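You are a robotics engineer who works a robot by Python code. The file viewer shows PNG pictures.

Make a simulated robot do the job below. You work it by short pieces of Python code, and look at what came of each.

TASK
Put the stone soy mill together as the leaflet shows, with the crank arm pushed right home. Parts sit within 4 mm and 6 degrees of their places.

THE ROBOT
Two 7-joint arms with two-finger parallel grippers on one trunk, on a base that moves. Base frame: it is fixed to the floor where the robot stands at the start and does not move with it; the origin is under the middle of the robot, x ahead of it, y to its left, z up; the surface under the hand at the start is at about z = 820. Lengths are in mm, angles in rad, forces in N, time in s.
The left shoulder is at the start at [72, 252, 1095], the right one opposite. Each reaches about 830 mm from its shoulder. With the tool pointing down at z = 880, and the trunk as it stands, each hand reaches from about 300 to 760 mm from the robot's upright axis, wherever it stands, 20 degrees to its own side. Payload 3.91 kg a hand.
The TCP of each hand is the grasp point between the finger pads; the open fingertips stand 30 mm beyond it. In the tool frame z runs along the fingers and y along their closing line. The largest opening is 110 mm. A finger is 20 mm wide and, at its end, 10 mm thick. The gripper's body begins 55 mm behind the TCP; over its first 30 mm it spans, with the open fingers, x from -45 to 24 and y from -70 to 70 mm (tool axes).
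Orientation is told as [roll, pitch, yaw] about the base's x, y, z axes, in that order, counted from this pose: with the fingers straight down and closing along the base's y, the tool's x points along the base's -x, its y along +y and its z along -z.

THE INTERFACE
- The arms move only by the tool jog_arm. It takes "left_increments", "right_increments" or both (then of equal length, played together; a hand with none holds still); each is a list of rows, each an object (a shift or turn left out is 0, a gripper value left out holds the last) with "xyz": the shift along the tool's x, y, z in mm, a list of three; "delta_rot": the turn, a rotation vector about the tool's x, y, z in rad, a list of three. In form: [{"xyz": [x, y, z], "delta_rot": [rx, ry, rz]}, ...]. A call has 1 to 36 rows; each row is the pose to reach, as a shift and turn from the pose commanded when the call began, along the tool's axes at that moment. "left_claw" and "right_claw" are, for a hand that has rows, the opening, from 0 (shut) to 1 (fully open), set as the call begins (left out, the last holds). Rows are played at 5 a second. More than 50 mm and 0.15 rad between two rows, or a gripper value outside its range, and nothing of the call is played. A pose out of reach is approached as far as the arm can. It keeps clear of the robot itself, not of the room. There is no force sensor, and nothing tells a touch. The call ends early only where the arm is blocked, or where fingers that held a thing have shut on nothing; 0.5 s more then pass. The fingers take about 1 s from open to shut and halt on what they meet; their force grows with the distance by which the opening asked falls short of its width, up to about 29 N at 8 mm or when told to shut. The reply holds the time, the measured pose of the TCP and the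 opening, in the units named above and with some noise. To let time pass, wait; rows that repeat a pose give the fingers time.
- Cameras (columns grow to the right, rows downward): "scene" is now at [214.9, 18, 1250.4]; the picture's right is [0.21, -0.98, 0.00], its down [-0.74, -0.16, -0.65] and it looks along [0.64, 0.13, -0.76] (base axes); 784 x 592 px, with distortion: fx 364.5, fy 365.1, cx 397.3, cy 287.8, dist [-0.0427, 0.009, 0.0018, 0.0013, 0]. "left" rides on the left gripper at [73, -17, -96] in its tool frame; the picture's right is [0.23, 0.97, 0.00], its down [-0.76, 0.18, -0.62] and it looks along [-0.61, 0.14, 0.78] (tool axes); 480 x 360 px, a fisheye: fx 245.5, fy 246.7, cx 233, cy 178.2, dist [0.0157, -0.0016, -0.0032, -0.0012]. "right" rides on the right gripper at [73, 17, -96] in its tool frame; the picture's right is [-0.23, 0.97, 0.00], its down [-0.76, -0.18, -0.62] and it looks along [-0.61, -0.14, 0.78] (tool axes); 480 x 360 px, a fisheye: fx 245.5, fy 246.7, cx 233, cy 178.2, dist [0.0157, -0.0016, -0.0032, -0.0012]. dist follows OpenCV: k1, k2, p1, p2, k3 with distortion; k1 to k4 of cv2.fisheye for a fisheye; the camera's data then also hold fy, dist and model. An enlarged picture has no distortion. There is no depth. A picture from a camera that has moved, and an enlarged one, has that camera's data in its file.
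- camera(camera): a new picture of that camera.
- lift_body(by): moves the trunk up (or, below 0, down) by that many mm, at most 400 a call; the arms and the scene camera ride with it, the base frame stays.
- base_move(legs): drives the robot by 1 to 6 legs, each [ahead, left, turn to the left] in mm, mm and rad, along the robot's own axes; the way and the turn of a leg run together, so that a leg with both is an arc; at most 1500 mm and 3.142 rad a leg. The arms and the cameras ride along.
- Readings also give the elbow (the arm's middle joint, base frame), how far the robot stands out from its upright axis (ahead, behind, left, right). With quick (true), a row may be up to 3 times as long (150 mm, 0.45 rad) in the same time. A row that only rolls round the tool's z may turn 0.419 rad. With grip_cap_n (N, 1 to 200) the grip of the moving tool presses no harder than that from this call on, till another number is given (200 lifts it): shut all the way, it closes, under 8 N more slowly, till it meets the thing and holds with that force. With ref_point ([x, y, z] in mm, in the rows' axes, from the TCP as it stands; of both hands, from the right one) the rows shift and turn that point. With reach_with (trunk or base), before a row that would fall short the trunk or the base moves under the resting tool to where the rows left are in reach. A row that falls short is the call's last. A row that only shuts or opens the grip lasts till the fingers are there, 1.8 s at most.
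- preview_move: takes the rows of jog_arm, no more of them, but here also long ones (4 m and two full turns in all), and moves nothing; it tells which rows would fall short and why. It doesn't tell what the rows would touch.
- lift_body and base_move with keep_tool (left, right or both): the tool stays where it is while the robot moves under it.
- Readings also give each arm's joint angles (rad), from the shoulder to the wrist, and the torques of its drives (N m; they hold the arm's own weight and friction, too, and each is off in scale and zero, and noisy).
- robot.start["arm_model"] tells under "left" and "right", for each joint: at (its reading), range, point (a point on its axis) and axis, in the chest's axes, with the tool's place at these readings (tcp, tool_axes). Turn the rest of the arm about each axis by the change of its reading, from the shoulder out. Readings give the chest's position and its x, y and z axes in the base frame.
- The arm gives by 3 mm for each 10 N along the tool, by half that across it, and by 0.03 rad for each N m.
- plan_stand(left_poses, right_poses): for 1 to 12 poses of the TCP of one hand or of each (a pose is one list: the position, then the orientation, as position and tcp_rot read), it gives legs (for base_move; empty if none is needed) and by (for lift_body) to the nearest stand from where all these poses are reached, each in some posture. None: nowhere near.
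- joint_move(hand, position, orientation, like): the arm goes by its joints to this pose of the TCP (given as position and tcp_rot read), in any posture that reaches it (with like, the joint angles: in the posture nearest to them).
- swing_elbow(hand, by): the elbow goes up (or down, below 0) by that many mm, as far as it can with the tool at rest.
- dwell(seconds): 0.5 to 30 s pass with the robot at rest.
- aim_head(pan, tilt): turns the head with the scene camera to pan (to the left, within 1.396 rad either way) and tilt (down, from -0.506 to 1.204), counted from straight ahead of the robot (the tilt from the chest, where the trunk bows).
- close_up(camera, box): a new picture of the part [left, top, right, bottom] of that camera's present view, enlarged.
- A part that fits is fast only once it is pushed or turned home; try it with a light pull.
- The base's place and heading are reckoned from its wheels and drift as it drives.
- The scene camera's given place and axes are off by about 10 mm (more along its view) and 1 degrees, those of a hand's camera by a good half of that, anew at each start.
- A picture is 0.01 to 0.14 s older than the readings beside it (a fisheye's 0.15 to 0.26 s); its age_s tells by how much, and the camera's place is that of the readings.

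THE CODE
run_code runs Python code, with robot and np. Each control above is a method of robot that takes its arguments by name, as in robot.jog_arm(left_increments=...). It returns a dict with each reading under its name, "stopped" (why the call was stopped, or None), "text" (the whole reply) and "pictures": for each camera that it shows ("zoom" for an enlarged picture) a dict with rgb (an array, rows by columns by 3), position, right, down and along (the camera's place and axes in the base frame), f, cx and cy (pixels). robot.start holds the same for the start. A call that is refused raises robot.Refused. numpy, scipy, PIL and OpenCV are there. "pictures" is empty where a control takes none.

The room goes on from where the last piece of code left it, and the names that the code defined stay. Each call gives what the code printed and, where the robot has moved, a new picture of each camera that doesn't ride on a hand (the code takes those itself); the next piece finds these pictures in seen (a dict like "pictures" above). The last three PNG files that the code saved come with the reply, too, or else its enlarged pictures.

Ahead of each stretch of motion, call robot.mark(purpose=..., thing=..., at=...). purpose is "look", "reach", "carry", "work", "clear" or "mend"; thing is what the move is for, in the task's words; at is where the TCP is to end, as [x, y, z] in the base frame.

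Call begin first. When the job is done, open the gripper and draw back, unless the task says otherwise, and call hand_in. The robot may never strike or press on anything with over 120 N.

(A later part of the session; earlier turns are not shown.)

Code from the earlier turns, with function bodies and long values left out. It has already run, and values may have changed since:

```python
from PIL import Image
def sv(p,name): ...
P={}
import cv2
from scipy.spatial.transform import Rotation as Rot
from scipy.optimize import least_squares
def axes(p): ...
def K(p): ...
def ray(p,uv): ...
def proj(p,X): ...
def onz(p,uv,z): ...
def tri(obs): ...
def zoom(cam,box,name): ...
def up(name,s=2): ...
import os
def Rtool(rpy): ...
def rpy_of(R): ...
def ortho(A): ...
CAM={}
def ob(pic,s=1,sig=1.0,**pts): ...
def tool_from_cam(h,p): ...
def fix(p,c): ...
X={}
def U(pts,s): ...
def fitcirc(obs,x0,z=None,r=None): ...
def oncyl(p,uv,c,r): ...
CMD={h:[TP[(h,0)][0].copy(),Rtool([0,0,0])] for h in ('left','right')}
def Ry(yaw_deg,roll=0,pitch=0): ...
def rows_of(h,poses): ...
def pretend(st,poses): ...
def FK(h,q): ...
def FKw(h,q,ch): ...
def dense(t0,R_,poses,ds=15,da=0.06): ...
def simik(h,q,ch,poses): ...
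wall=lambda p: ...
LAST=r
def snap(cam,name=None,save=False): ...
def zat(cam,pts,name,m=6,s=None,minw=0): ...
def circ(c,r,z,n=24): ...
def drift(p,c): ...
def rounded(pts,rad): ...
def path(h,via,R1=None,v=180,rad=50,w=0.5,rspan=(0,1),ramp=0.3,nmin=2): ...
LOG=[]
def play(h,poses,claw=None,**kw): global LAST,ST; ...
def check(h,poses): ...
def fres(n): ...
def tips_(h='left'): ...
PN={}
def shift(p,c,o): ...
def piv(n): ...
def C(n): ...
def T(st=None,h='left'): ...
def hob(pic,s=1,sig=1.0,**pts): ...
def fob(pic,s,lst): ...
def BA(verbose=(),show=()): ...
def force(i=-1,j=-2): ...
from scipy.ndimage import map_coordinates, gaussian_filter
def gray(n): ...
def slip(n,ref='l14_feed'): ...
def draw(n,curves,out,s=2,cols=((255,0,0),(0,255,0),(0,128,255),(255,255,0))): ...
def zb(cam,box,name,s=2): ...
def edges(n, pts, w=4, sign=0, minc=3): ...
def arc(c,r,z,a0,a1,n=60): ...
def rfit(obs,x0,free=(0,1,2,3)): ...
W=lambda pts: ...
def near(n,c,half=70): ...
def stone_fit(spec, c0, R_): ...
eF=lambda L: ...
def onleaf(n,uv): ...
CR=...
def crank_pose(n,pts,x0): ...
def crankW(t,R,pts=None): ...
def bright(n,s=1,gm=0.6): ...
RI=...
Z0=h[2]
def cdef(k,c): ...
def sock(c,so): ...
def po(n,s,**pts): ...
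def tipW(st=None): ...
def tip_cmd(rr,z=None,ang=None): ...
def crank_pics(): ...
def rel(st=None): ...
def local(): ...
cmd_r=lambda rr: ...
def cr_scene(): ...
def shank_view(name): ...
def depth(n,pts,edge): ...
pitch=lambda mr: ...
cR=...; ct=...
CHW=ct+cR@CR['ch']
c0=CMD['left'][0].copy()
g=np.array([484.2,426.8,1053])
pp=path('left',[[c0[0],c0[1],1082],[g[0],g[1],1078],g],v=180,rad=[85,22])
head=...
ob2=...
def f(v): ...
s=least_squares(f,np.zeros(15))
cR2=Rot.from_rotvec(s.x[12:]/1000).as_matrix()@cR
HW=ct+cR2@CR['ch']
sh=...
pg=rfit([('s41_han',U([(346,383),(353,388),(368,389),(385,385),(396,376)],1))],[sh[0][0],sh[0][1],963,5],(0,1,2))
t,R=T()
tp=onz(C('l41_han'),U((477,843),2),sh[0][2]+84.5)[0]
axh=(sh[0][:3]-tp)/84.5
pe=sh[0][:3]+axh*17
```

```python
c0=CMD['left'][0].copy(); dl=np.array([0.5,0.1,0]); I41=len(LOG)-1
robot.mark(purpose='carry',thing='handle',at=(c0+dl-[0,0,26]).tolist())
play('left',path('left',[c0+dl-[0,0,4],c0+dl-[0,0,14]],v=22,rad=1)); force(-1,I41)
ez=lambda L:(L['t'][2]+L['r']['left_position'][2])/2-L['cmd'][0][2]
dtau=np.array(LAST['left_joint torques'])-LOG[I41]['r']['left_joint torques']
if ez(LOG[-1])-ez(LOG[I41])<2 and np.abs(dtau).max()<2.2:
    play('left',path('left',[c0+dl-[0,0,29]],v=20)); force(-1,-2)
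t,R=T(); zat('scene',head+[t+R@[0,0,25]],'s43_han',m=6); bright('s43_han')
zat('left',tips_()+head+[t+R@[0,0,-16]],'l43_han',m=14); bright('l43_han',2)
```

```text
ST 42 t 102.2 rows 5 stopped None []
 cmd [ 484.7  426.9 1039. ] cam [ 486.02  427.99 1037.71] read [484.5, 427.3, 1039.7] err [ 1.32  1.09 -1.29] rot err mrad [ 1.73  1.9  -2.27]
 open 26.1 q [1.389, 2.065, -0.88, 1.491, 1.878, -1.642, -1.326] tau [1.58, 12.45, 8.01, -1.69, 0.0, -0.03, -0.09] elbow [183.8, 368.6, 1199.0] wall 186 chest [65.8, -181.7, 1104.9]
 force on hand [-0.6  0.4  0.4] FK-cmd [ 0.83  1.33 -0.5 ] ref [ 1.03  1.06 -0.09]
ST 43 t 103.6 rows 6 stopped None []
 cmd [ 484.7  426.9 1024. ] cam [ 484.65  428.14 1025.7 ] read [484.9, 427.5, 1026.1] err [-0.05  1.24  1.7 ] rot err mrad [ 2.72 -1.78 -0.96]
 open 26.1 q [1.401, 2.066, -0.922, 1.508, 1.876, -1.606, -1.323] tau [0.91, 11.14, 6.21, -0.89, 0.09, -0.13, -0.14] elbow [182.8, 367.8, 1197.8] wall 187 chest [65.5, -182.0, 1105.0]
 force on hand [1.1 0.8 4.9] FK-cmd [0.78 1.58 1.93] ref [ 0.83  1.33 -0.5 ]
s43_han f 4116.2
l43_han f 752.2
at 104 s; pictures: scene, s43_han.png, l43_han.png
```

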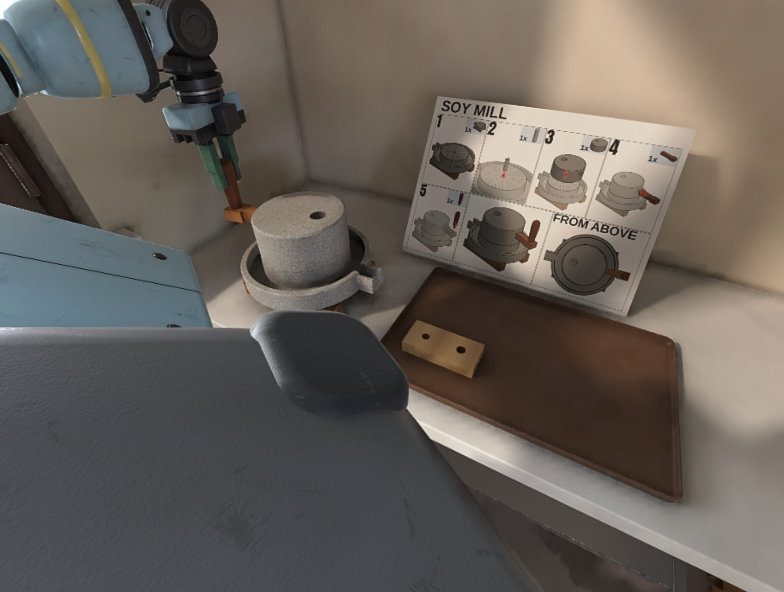

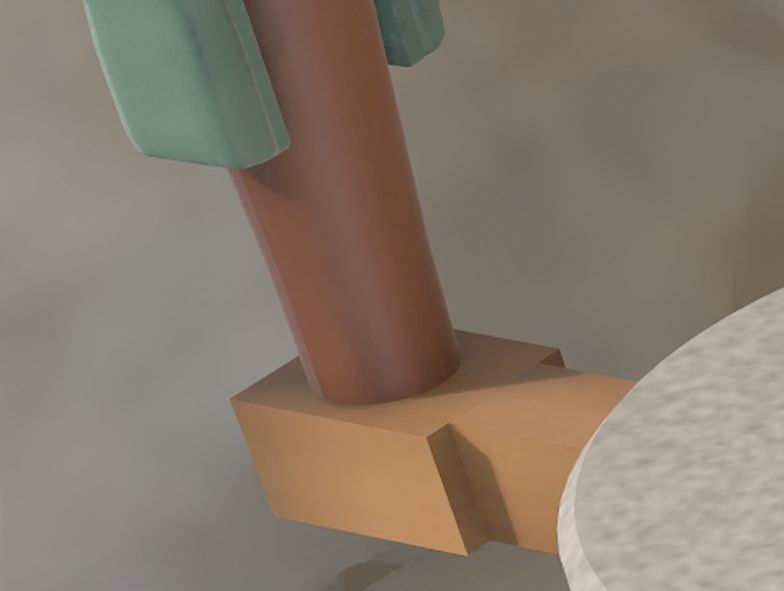

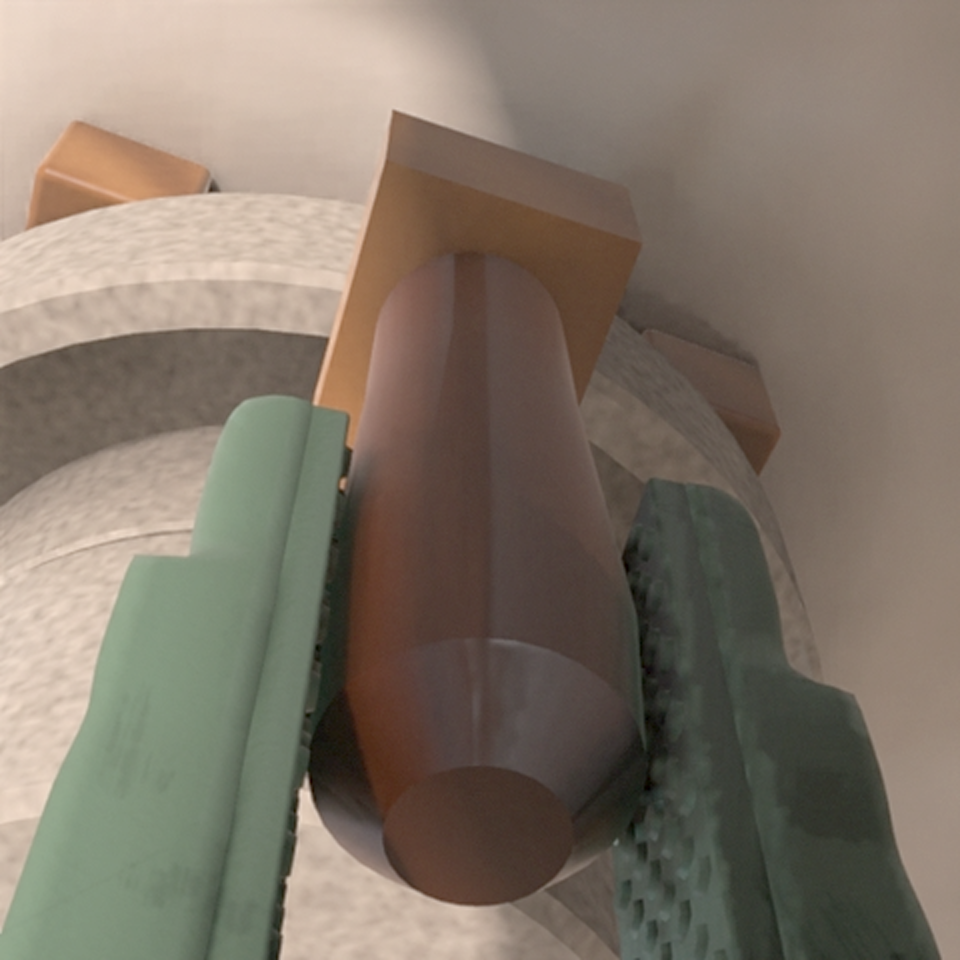

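```python
c1=CMD['left'][0].copy(); Rn=CMD['left'][1]
robot.mark(purpose='work',thing='handle',at=(c1+[0,0,2]).tolist())
play('left',[(c1+[0,0,z],Rn) for z in (-2,-4,-4.2,-2,1.5)]); force(-1,I41+1)
robot.mark(purpose='clear',thing='handle',at=[c1[0]+10,c1[1]-5,1135])
play('left',[tuple(CMD['left'])],claw=0.7)
zb('left',[100,30,350,250],'l45_st')
pp=path('left',[c1+[0,0,60],[c1[0]+10,c1[1]-5,1135]],v=130,rad=10)
if check('left',pp):
    play('left',pp,claw=1)
    zb('scene',[195,140,395,318],'s46_st')
    zb('left',[130,30,320,215],'l46_st'); bright('l46_st',2,0.8)
```

```text
ST 44 t 104.8 rows 5 stopped None []
 cmd [ 484.7  426.9 1025.5] cam [ 484.7   428.03 1025.82] read [484.9, 427.4, 1026.2] err [0.   1.13 0.32] rot err mrad [ 4.5   0.06 -0.55]
 open 26.1 q [1.4, 2.066, -0.918, 1.51, 1.874, -1.607, -1.321] tau [0.56, 10.21, 7.62, -1.64, 0.19, -0.04, -0.04] elbow [182.8, 367.8, 1197.8] wall 187 chest [65.7, -181.7, 1104.9]
 force on hand [-2.7  0.3  4. ] FK-cmd [1.22 1.01 1.35] ref [ 0.83  1.33 -0.5 ]
ST 45 t 105.6 rows 1 stopped None []
 cmd [ 484.7  426.9 1025.5] cam [ 485.43  427.3  1024.83] read [484.3, 428.6, 1025.2] err [ 0.73  0.4  -0.67] rot err mrad [ 0.8  -1.95  0.07]
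 open 76.7 q [1.403, 2.068, -0.925, 1.51, 1.878, -1.602, -1.323] tau [0.92, 11.07, 8.06, -1.35, 0.01, -0.14, -0.04] elbow [181.3, 368.8, 1199.3] wall 186 chest [65.8, -181.8, 1104.9]
every row is in reach
ST 46 t 107.4 rows 7 stopped None []
 cmd [ 494.7  421.9 1135. ] cam [ 494.72  423.23 1136.18] read [494.0, 422.5, 1136.3] err [0.02 1.33 1.18] rot err mrad [-0.46 -1.36  3.89]
 open 109.8 q [1.073, 2.133, -0.52, 1.293, 2.005, -1.785, -1.396] tau [2.21, 15.14, 7.16, -2.13, -0.11, -0.08, -0.11] elbow [207.3, 344.8, 1246.3] wall 214 chest [64.2, -181.4, 1104.1]
at 107 s; pictures: scene, l45_st.png, s46_st.png, l46_st.png
```

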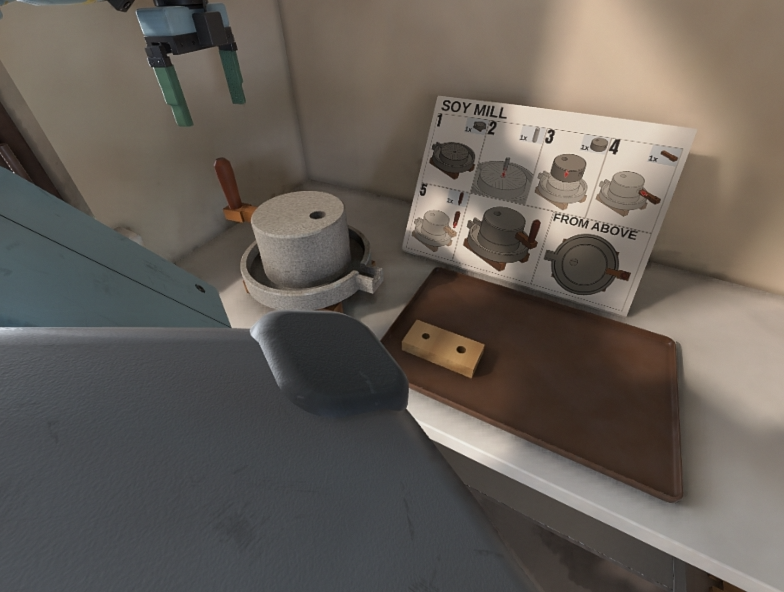

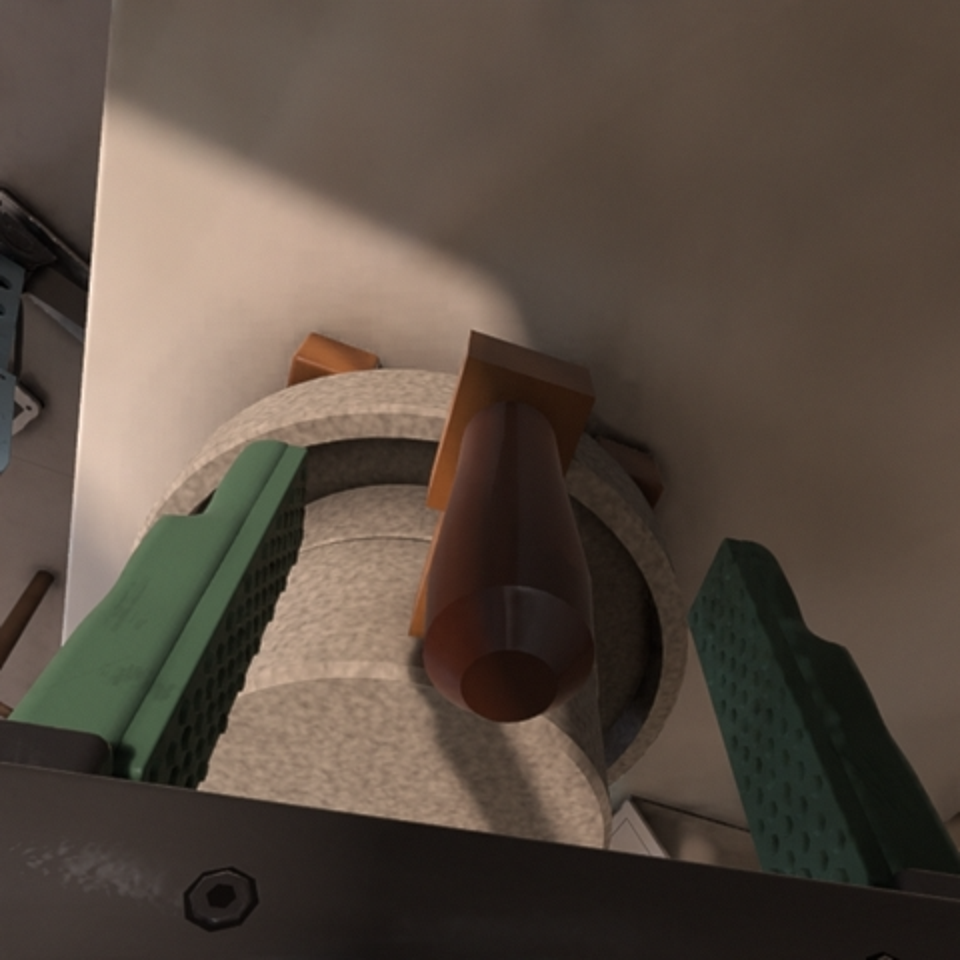

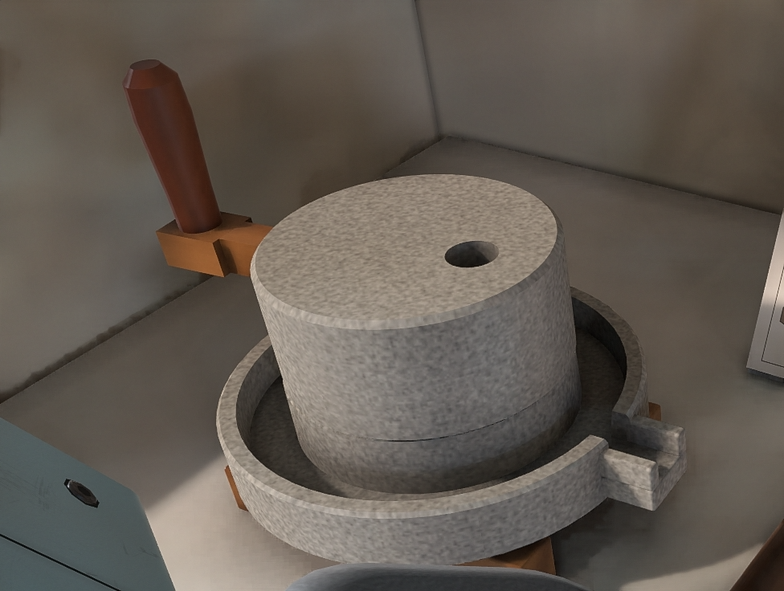

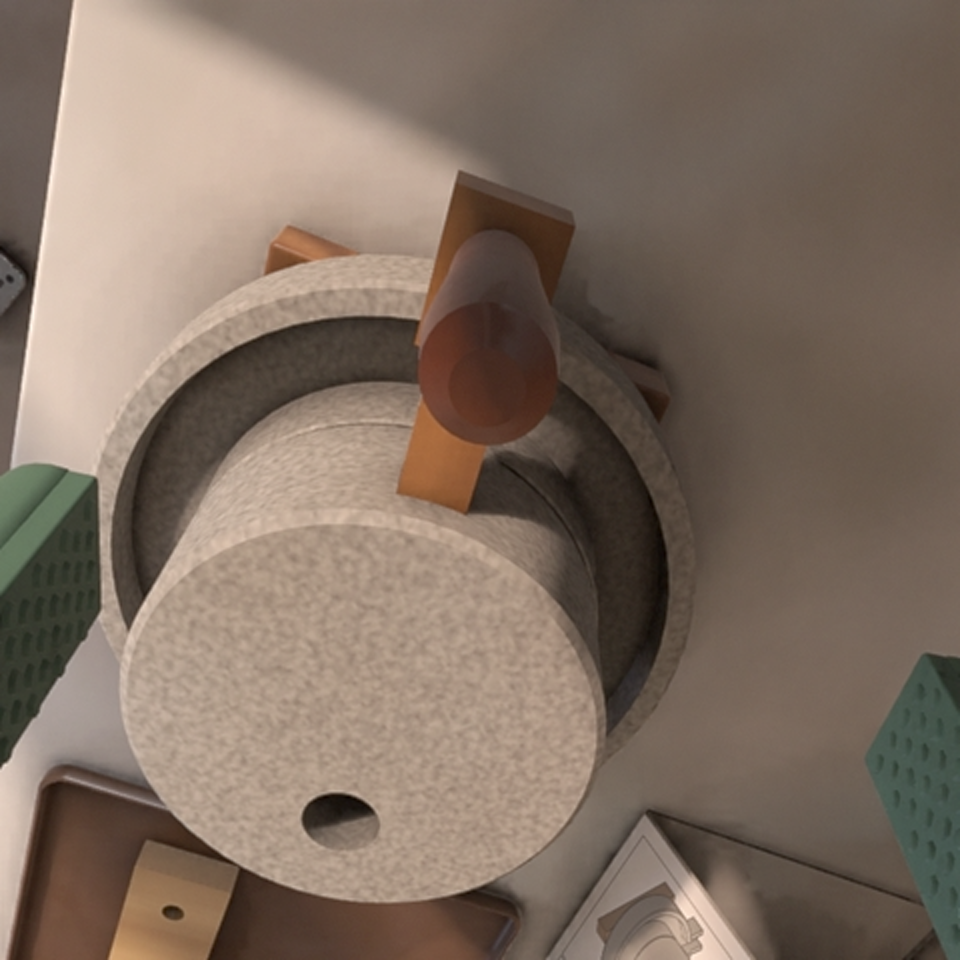

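```python
for n in ['s46_st','l46_st']:
    rim=rfit([(n,edges(n,arc([518.8,298.5],RI[3],RI[2],*((-60,265) if n[0]=='s' else (25,180)),160),5,minc=6))],RI,(0,1))
    tp_=rfit([(n,edges(n,arc([519,297.5],72,Z0+65,0,360,150),4,minc=2))],[519,298,Z0+65,72.05],(0,1,3)); print(n,'rim',rim,'top',tp_)
print('feed',onz(C('s46_st'),(471,254),Z0+65),onz(C('l46_st'),U((340.5,821),2),Z0+65))
print('end corners',onz(C('l46_st'),U([(456,181),(575,226)],2),952.3),'socket',onz(C('l46_st'),U([(398,493),(467,513)],2),953.9))
print('handle top',tri([(C('s46_st'),(145,64.5)),(C('l46_st'),U((487,387),2))]))
zb('scene',[330,245,400,300],'s46_sp'); bright('s46_sp')
# plan views at the rim's height, before and after
ims=[]
gx,gy=np.meshgrid(np.linspace(500,600,501),np.linspace(230,140,451))
for n in ['s24_st','s46_st']:
    uv=proj(C(n),np.c_[gx.ravel(),gy.ravel(),np.full(gx.size,RI[2])]).reshape(451,501,2).astype('float32'); ims.append(cv2.remap(P[n]['rgb'],uv[...,0],uv[...,1],cv2.INTER_CUBIC))
Image.fromarray(np.hstack(ims)).save('cmp.png')
print('notch at start',onz(C('l_base'),U([(234,544),(252,611)],2),RI[2]),onz(C('s_base'),[(630,251),(638,208)],RI[2]))
```

```text
s46_st rim (array([519.17, 298.23, 889.41, 101.71]), 0.08, 114) top (array([520.52, 298.78, 969.03,  72.36]), 0.09, 148)
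l46_st rim (array([519.67, 298.6 , 889.41, 101.71]), 0.12, 133) top (array([520.09, 294.94, 969.03,  72.85]), 0.13, 150)
feed [[529.24 263.61 969.03]] [[529.48 259.68 969.03]]
end corners [[465.24 440.15 952.3 ]
 [494.14 447.8  952.3 ]] socket [[491.23 365.48 953.9 ]
 [510.54 371.03 953.9 ]]
handle top (array([ 483.78,  428.78, 1037.81]), [0.0, 0.0])
notch at start [[530.38 199.51 889.41]
 [550.77 206.01 889.41]] [[529.95 198.89 889.41]
 [551.76 203.62 889.41]]
at 107 s; pictures: s46_sp.png, cmp.png
```

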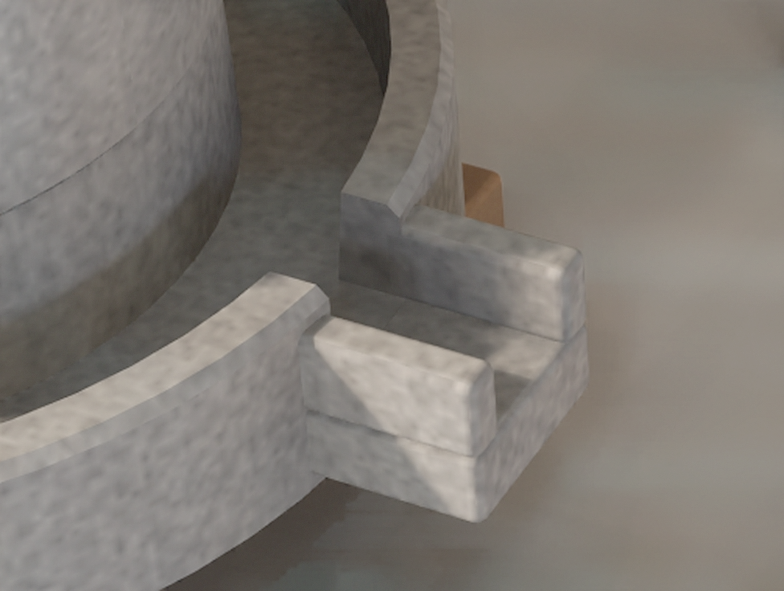

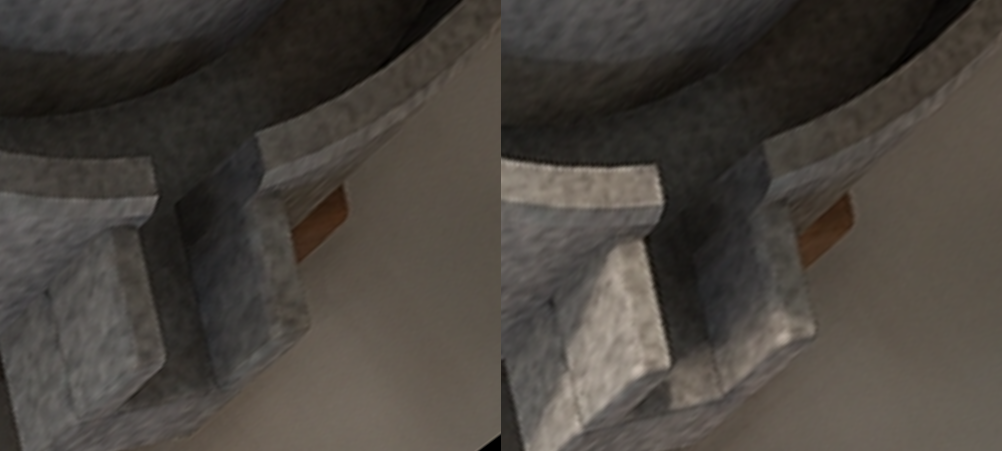

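```python
bc=np.array([519.17,298.23]); nt=onz(C('s46_sp'),[(271,272),(343,193)],RI[2]); v=bc-nt.mean(0)[:2]; print(nt,np.linalg.norm(v)); v/=np.linalg.norm(v)
print('base direction',np.degrees(np.arctan2(v[1],v[0]))); ub=np.r_[v,0]; vb=np.array([v[1],-v[0],0])
for nm,p in [('crank hole',HW),('crank end',np.array([479.7,444,952.3])),('socket',np.array([500.9,368.25,953.9])),('handle top',np.array([483.78,428.78,1037.8])),('stone',np.array([520.3,297.3,969]))]:
    d_=p-np.r_[bc,0]; print(nm,'along %.1f lateral %.1f'%(d_@ub,d_@vb))
```

```text
[[530.57 196.42 889.41]
 [551.99 201.07 889.41]] 101.91559708280198
base direction 102.52878869426468
crank hole along 133.8 lateral -5.9
crank end along 150.9 lateral -6.9
socket along 72.3 lateral -2.6
handle top along 135.1 lateral -6.2
stone along -1.2 lateral 0.9
at 107 s; pictures: none, as the robot has not moved
```

```python
g=np.array([484.5,426.8,1020.0])
robot.mark(purpose='reach',thing='handle',at=g.tolist())
play('left',path('left',[g+[0,0,65],g],v=120,rad=12),claw=0.5)
play('left',[tuple(CMD['left'])],claw=0); force(); IH=len(LOG)-1
zb('left',[110,60,330,240],'l48_st'); bright('l48_st',2,0.8)
zb('scene',[195,140,395,318],'s48_st'); os.remove('s48_st.png')
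robot.mark(purpose='work',thing='handle',at=(g+vb*5.3).tolist())
play('left',path('left',[g+vb*7-ub*0.6+[0,0,-0.5]],Ry(-72.2),v=10)); force()
zb('left',[110,60,330,240],'l49_st'); bright('l49_st',2,0.8)
zb('scene',[195,140,395,318],'s49_st')
```

```text
ST 47 t 109.2 rows 7 stopped None []
 cmd [ 484.5  426.8 1020. ] cam [ 485.12  428.38 1019.32] read [485.4, 426.6, 1020.2] err [ 0.62  1.58 -0.68] rot err mrad [-0.08 -2.78  1.79]
 open 54.5 q [1.306, 2.105, -0.922, 1.517, 1.944, -1.527, -1.342] tau [1.97, 12.41, 7.4, -2.29, -0.11, -0.04, 0.0] elbow [184.4, 359.2, 1214.5] wall 196 chest [64.3, -181.4, 1104.1]
ST 48 t 110.0 rows 1 stopped None []
 cmd [ 484.5  426.8 1020. ] cam [ 485.23  428.3  1019.11] read [485.6, 426.5, 1020.1] err [ 0.73  1.5  -0.89] rot err mrad [ 0.14 -2.96  1.69]
 open 26.2 q [1.306, 2.103, -0.922, 1.517, 1.944, -1.527, -1.342] tau [1.47, 13.11, 7.84, -2.35, 0.02, -0.07, -0.1] elbow [184.4, 359.2, 1214.5] wall 196 chest [64.3, -181.5, 1104.1]
 force on hand [ 0.9  0.2 -1.2] FK-cmd [1.24 0.51 0.4 ] ref [0.75 1.06 1.06]
ST 49 t 111.5 rows 6 stopped None []
 cmd [ 491.46  427.73 1019.5 ] cam [ 492.03  428.93 1019.45] read [490.6, 428.6, 1020.5] err [ 0.57  1.19 -0.05] rot err mrad [-2.4   5.33 -0.91]
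 open 26.2 q [1.293, 2.08, -0.899, 1.487, 1.936, -1.546, -1.386] tau [2.16, 12.26, 7.85, -2.6, 0.03, 0.61, -0.08] elbow [190.2, 363.9, 1205.3] wall 192 chest [64.0, -181.6, 1104.1]
 force on hand [-3.3 -0.9  0.8] FK-cmd [0.14 0.98 1.53] ref [1.24 0.51 0.4 ]
at 111 s; pictures: scene, l48_st.png, l49_st.png, s49_st.png
```

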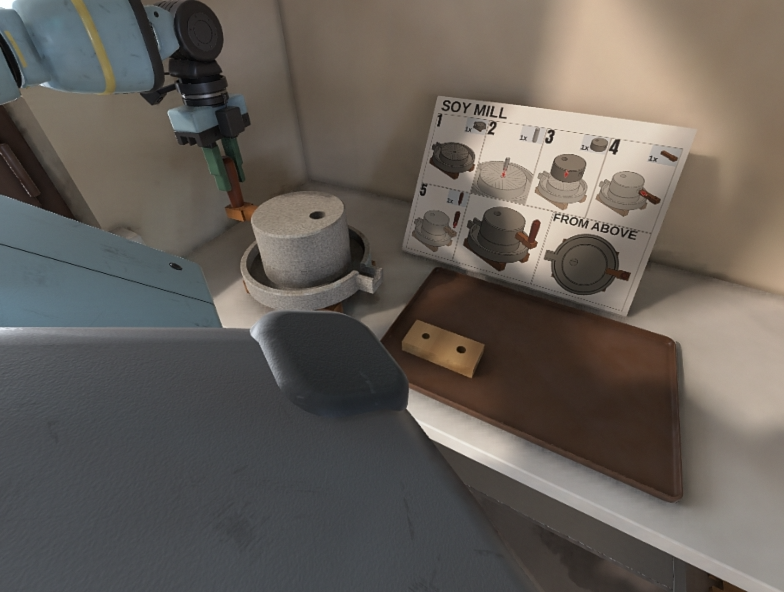

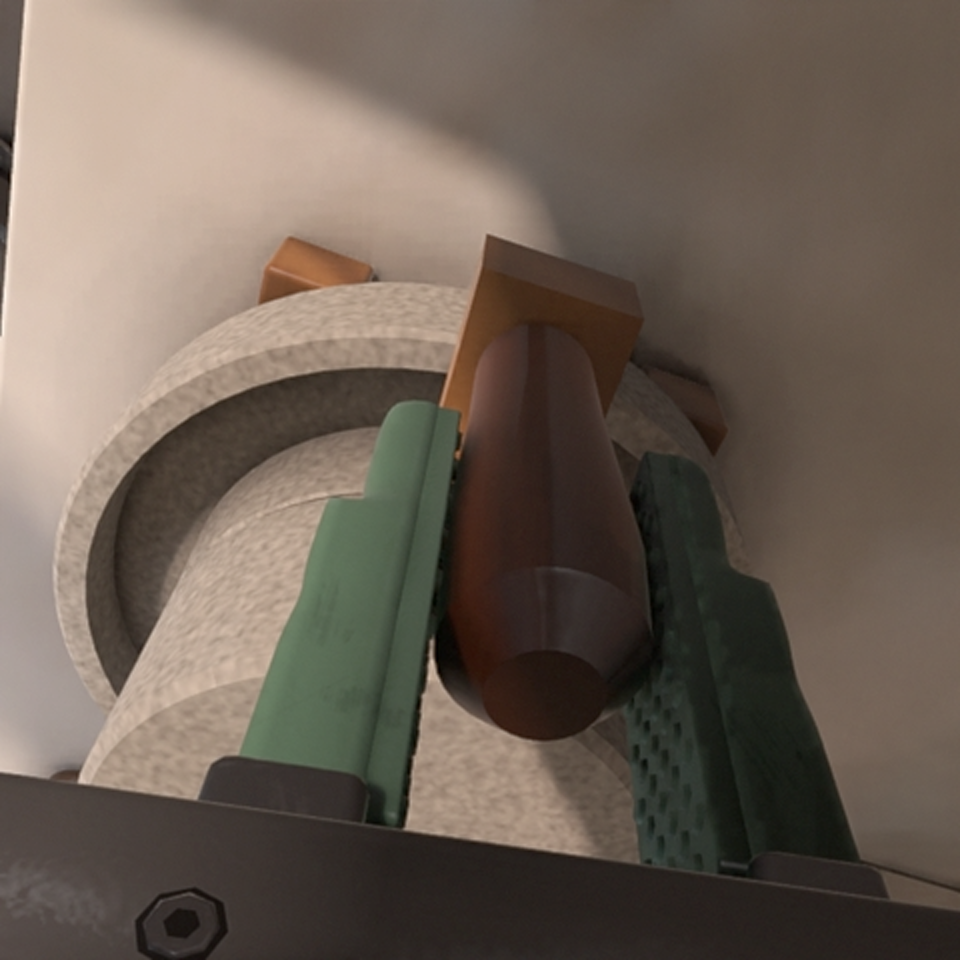

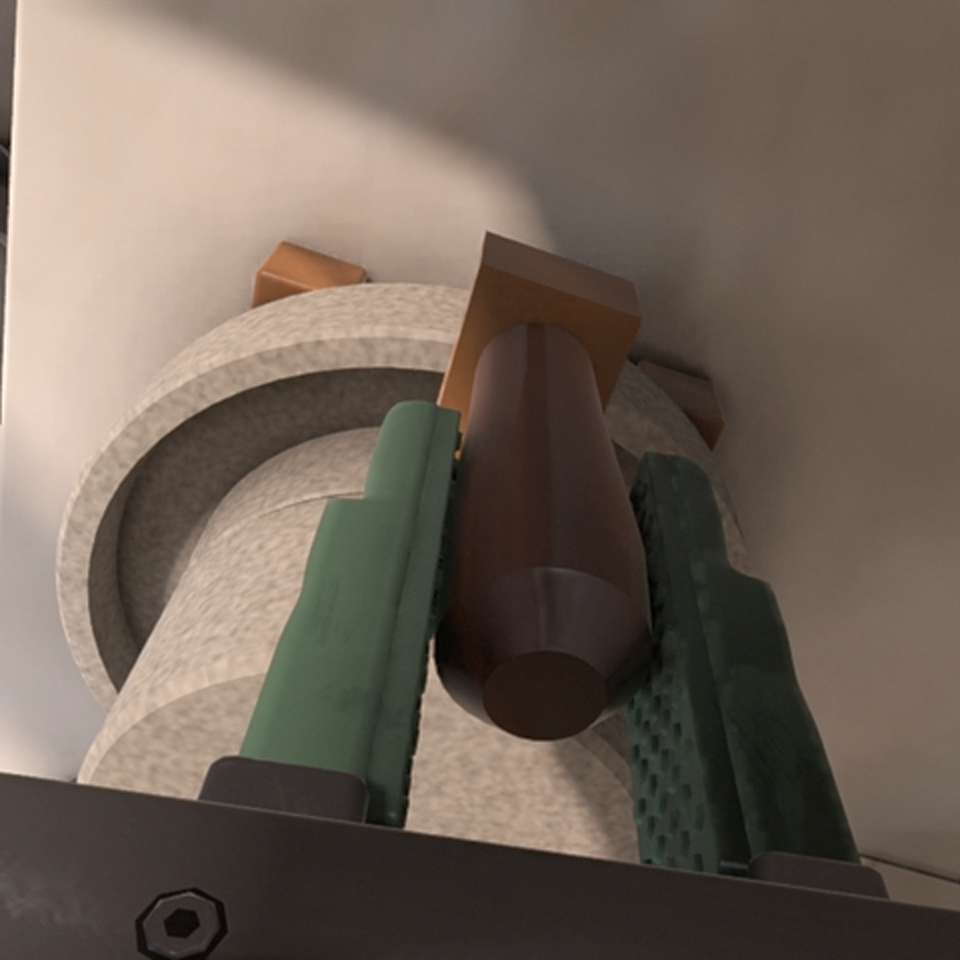

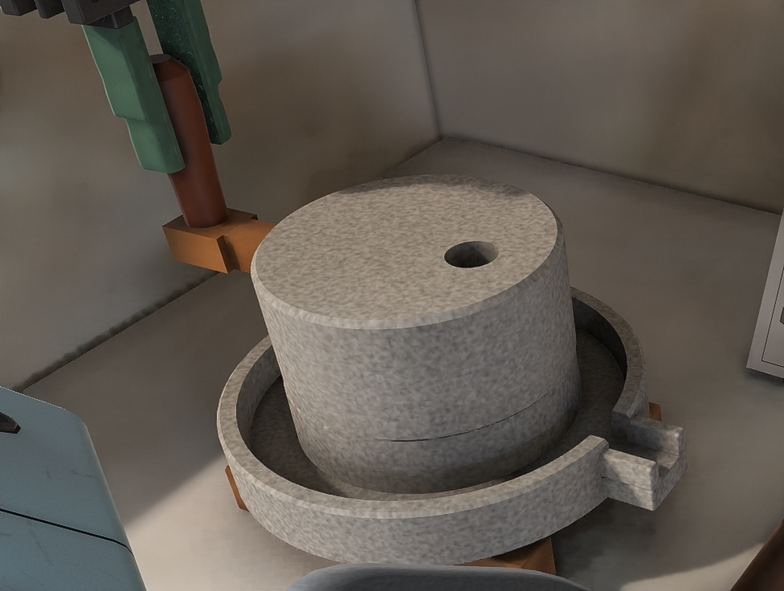

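```python
def tshift(na,nb,box,mode=cv2.MOTION_TRANSLATION):
    x0,y0,x1,y1=box; A_,B_=[gaussian_filter(gray(n),0.8).astype('float32') for n in (na,nb)]
    w=np.array([[1,0,x0],[0,1,y0]],dtype='float32'); cc,w=cv2.findTransformECC(A_[y0:y1,x0:x1].copy(),B_,w,mode); return w[:,2]-[x0,y0],round(cc,2)
def turned(na,nb):
    sb,_=tshift(na,nb,(580,400,690,510)); sf,c1=tshift(na,nb,(438,235,505,273)); se,c2=tshift(na,nb,(245,280,285,335)); sr,c3=tshift(na,nb,(545,205,580,280))
    q=C('s46_st'); f0=onz(q,(471,254),969)[0]; f1=onz(q,np.array([471,254])+sf-sb,969)[0]
    print('base px',sb,'feed px',sf-sb,c1,'stone edges px',se-sb,sr-sb,'feed moved lateral %.2f along %.2f'%((f1-f0)@vb,(f1-f0)@ub)); return sb
sb=turned('s46_st','s48_st'); sb=turned('s46_st','s49_st')
q=C('s46_st')
for a_,b_,z in [((156,231),(162,226),952.3),((167,264),(173,259.5),932.3),((224,277),(227,273.5),933)]:
    d_=onz(q,np.array(b_)-sb,z)[0]-onz(q,a_,z)[0]; print('crank moved lateral %.1f along %.1f'%(d_@vb,d_@ub))
for n,pts,ft in [('l48_st',[(483,266),(644,321)],(289,237)),('l49_st',[(482,263),(641,321)],(283,242))]:
    print(onz(C(n),U(pts,2),952.3),onz(C(n),U(ft,2),820))
Image.fromarray(cv2.resize(np.vstack([P[n]['rgb'][190:300,140:580] for n in ('s46_st','s49_st')]),None,fx=2.5,fy=2.5,interpolation=cv2.INTER_CUBIC)).save('cmp.png')
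```

```text
base px [-0.18 -0.07] feed px [-0.01  0.08] 1.0 stone edges px [-0.02  0.07] [-0.08  0.41] feed moved lateral -0.06 along -0.04
base px [ 0.03 -0.12] feed px [-0.34  0.47] 1.0 stone edges px [ 0.13 -0.73] [0.09 0.52] feed moved lateral -0.44 along -0.11
crank moved lateral 5.3 along 1.2
crank moved lateral 4.9 along 0.6
crank moved lateral 3.3 along 1.1
[[465.35 440.87 952.3 ]
 [494.24 448.3  952.3 ]] [[427.64 374.99 820.  ]]
[[471.79 442.35 952.3 ]
 [500.9  448.04 952.3 ]] [[429.52 374.79 820.  ]]
at 111 s; pictures: cmp.png
```

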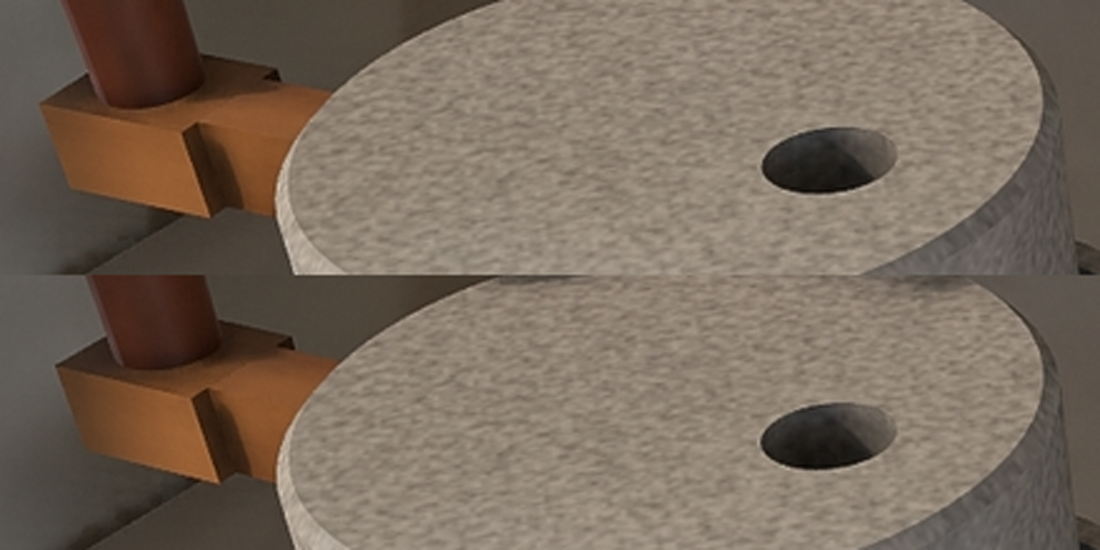

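```python
c1=CMD['left'][0].copy()
robot.mark(purpose='work',thing='handle',at=(g+vb*5.3).tolist())
play('left',[(c1+vb*a_-ub*b_,Ry(y_)) for a_,b_,y_ in [(1,0,-72.3),(1.9,0.3,-72.4),(1.9,0.8,-72.4),(0.3,2.0,-72.1),(-1.2,2.5,-71.8),(-1.3,1.2,-71.8)]]); force(-1,IH)
zb('scene',[195,140,395,318],'s50_st'); sb=turned('s46_st','s50_st')
Image.fromarray(cv2.resize(np.vstack([P[n]['rgb'][190:300,140:580] for n in ('s46_st','s49_st','s50_st')]),None,fx=2.5,fy=2.5,interpolation=cv2.INTER_CUBIC)).save('cmp.png')
```

```text
ST 50 t 112.9 rows 6 stopped None []
 cmd [ 490.45  426.28 1019.5 ] cam [ 490.35  426.46 1020.01] read [491.6, 427.2, 1021.1] err [-0.11  0.18  0.51] rot err mrad [ 4.59 -0.02  1.5 ]
 open 26.2 q [1.293, 2.084, -0.899, 1.501, 1.932, -1.538, -1.365] tau [1.97, 13.19, 7.59, -2.17, 0.28, -0.29, -0.09] elbow [190.2, 364.2, 1211.1] wall 192 chest [64.4, -181.4, 1104.1]
 force on hand [ 1.1  0.9 -0.4] FK-cmd [1.5  0.34 1.32] ref [1.24 0.51 0.4 ]
base px [-0.5  -0.08] feed px [-1.03  0.65] 1.0 stone edges px [-0.43 -1.2 ] [-0.03  0.41] feed moved lateral -0.73 along 0.09
at 113 s; pictures: scene, s50_st.png, cmp.png
```

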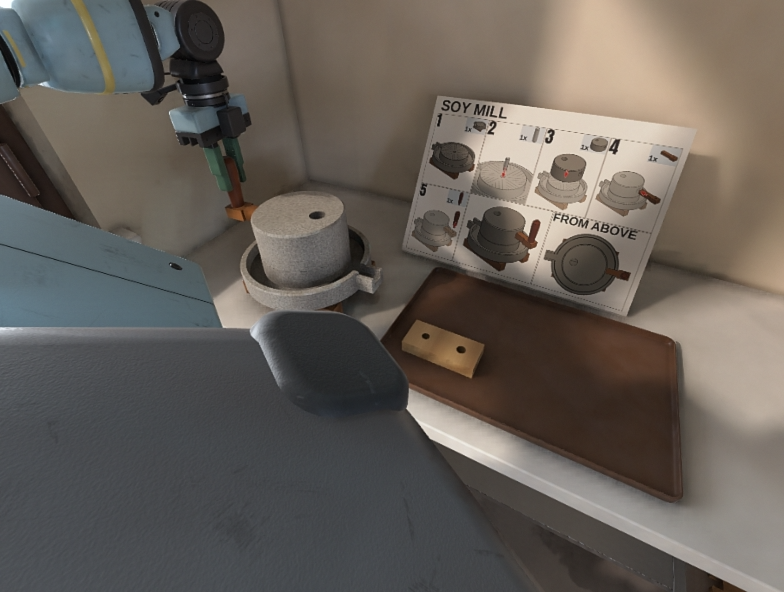

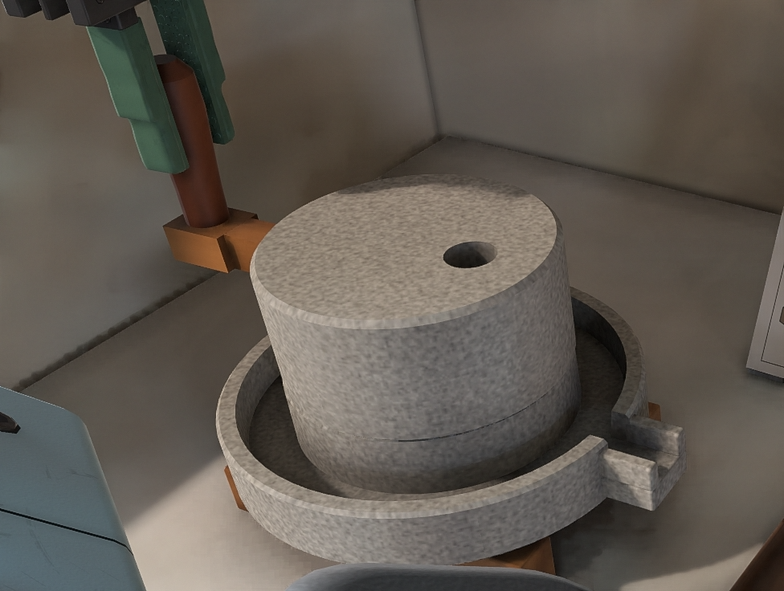

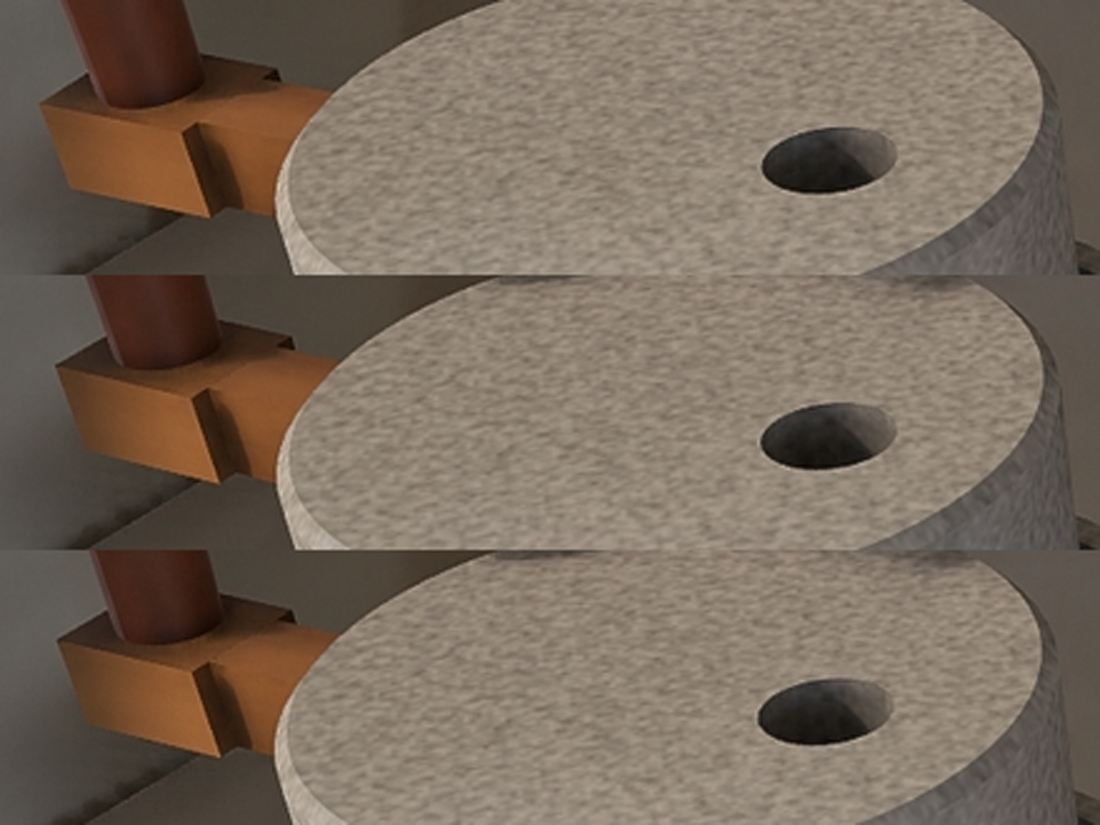

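```python
c1=CMD['left'][0].copy()
robot.mark(purpose='clear',thing='handle',at=[496,422,1140])
play('left',[tuple(CMD['left'])],claw=0.6)
play('left',path('left',[c1+[0,0,60],[496,422,1140]],v=130,rad=10),claw=1)
zb('scene',[195,140,395,318],'s52_st'); sb=turned('s46_st','s52_st')
zb('left',[130,30,320,215],'l52_st'); bright('l52_st',2,0.8)
zb('scene',[195,150,295,230],'s52_han'); bright('s52_han')
```

```text
ST 51 t 113.6 rows 1 stopped None []
 cmd [ 490.45  426.28 1019.5 ] cam [ 490.87  426.87 1019.41] read [491.3, 426.6, 1019.9] err [ 0.42  0.59 -0.09] rot err mrad [2.17 1.39 2.44]
 open 66.4 q [1.295, 2.086, -0.901, 1.501, 1.932, -1.538, -1.367] tau [1.2, 12.55, 7.61, -2.09, -0.02, -0.07, -0.04] elbow [189.1, 365.6, 1211.1] wall 190 chest [64.3, -181.5, 1104.1]
ST 52 t 115.6 rows 7 stopped None []
 cmd [ 496.  422. 1140.] cam [ 495.2   422.36 1140.32] read [496.2, 422.7, 1142.0] err [-0.8   0.36  0.32] rot err mrad [ 2.87 -0.15  0.6 ]
 open 109.8 q [1.051, 2.14, -0.501, 1.279, 2.012, -1.791, -1.431] tau [2.79, 14.96, 6.82, -2.42, 0.0, -0.11, -0.04] elbow [210.5, 340.7, 1252.6] wall 218 chest [64.4, -181.4, 1103.8]
base px [-0.33 -0.48] feed px [-1.03  0.43] 1.0 stone edges px [-0.55 -1.37] [-0.03  0.06] feed moved lateral -0.55 along 0.21
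at 116 s; pictures: scene, s52_st.png, l52_st.png, s52_han.png
```

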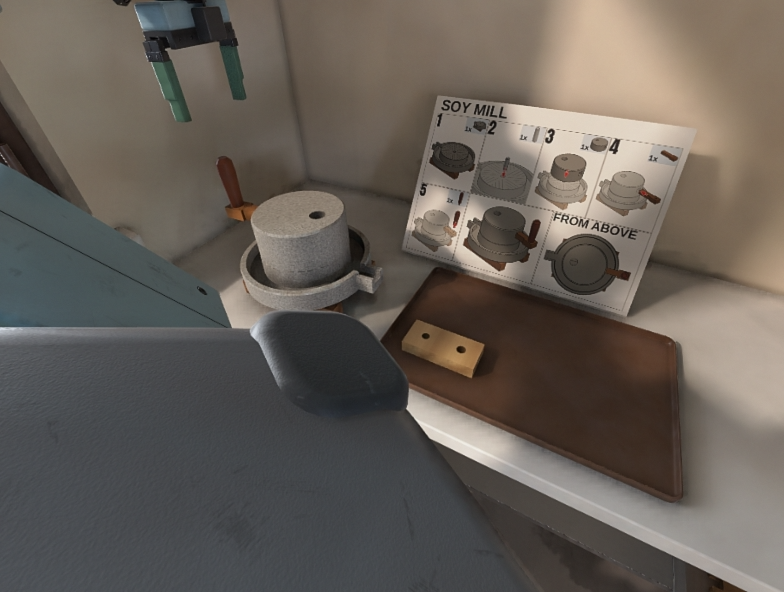

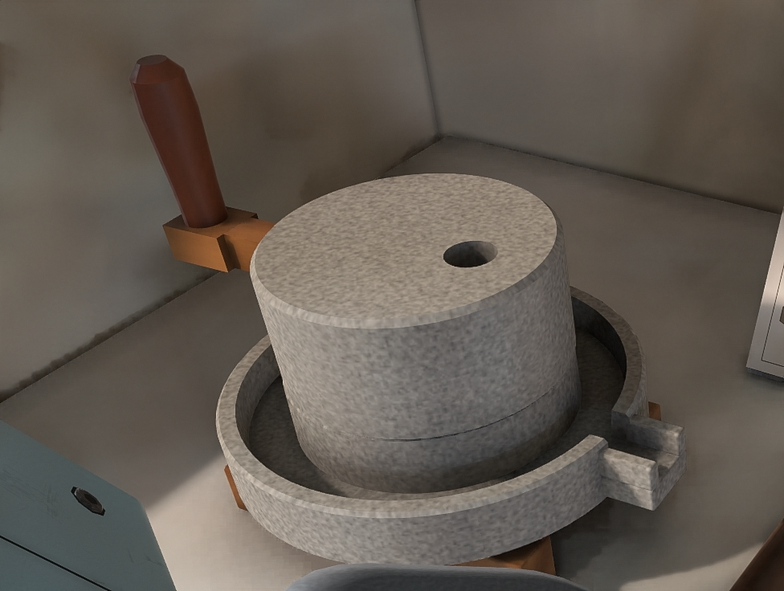

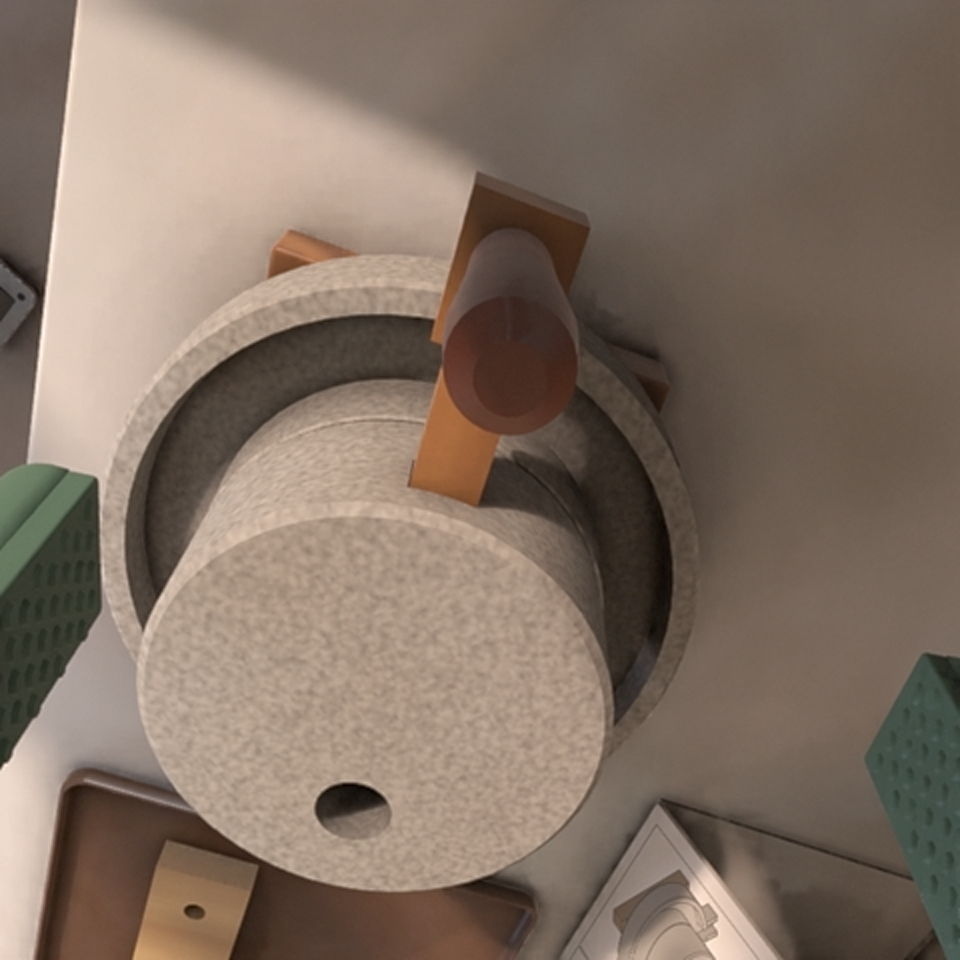

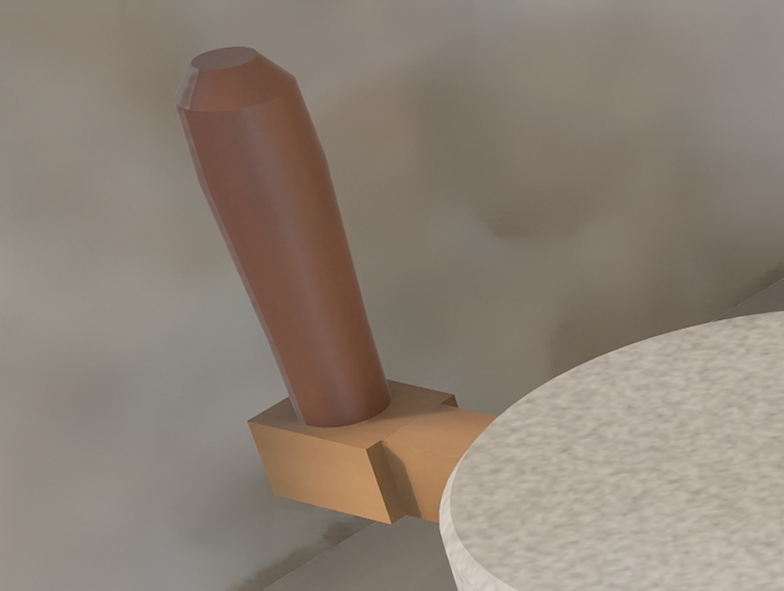

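```python
n='l52_st'
rim=rfit([(n,edges(n,arc([519,298.5],RI[3],RI[2],25,180,160),5,minc=6))],RI,(0,1))[0]
tp_=rfit([(n,edges(n,arc([519.5,296],72,Z0+65,0,360,150),4,minc=2))],[519,298,Z0+65,72.05],(0,1,2))[0]; print(rim,tp_); dz=tp_[2]-Z0-65
e_=onz(C(n),U([(475,181),(591,229)],2),952.3+dz); s_=onz(C(n),U([(411,486),(478,506)],2),953.9+dz); print('end width',np.linalg.norm(e_[0]-e_[1]))
print('bare shank',np.linalg.norm(e_.mean(0)-s_.mean(0))-38-0.7)
hp=tri([(C('s52_han'),(223,57.5)),(C(n),U((510,379),2))])[0]; cn=tri([(C('s52_han'),(247,422)),(C(n),U((475,181),2))])[0]
for nm,p in [('stone',tp_[:3]),('crank end',e_.mean(0)),('socket',s_.mean(0)),('handle top',hp),('end corner (-15)',cn)]:
    d_=p-np.r_[bc,Z0]; print(nm,'along %.1f lateral %.1f up %.1f'%(d_@ub,d_@vb,d_[2]))
print('block',proj(C(snap('scene')),[X['BNR'],X['BFL']]))
```

```text
[518.01 298.38 889.41 101.71] [518.23 296.52 969.46  72.05]
end width 29.95668363773963
bare shank 38.82265400811143
stone along -1.5 lateral -1.3 up 65.4
crank end along 151.3 lateral -1.6 up 48.7
socket along 73.8 lateral -1.5 up 50.3
handle top along 136.1 lateral -1.5 up 133.9
end corner (-15) along 151.3 lateral -16.2 up 48.2
block [[473.4  369.3 ]
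 [416.86 319.36]]
at 116 s; pictures: none, as the robot has not moved
```

Request:
hand_in()

```text
Handed in.
```

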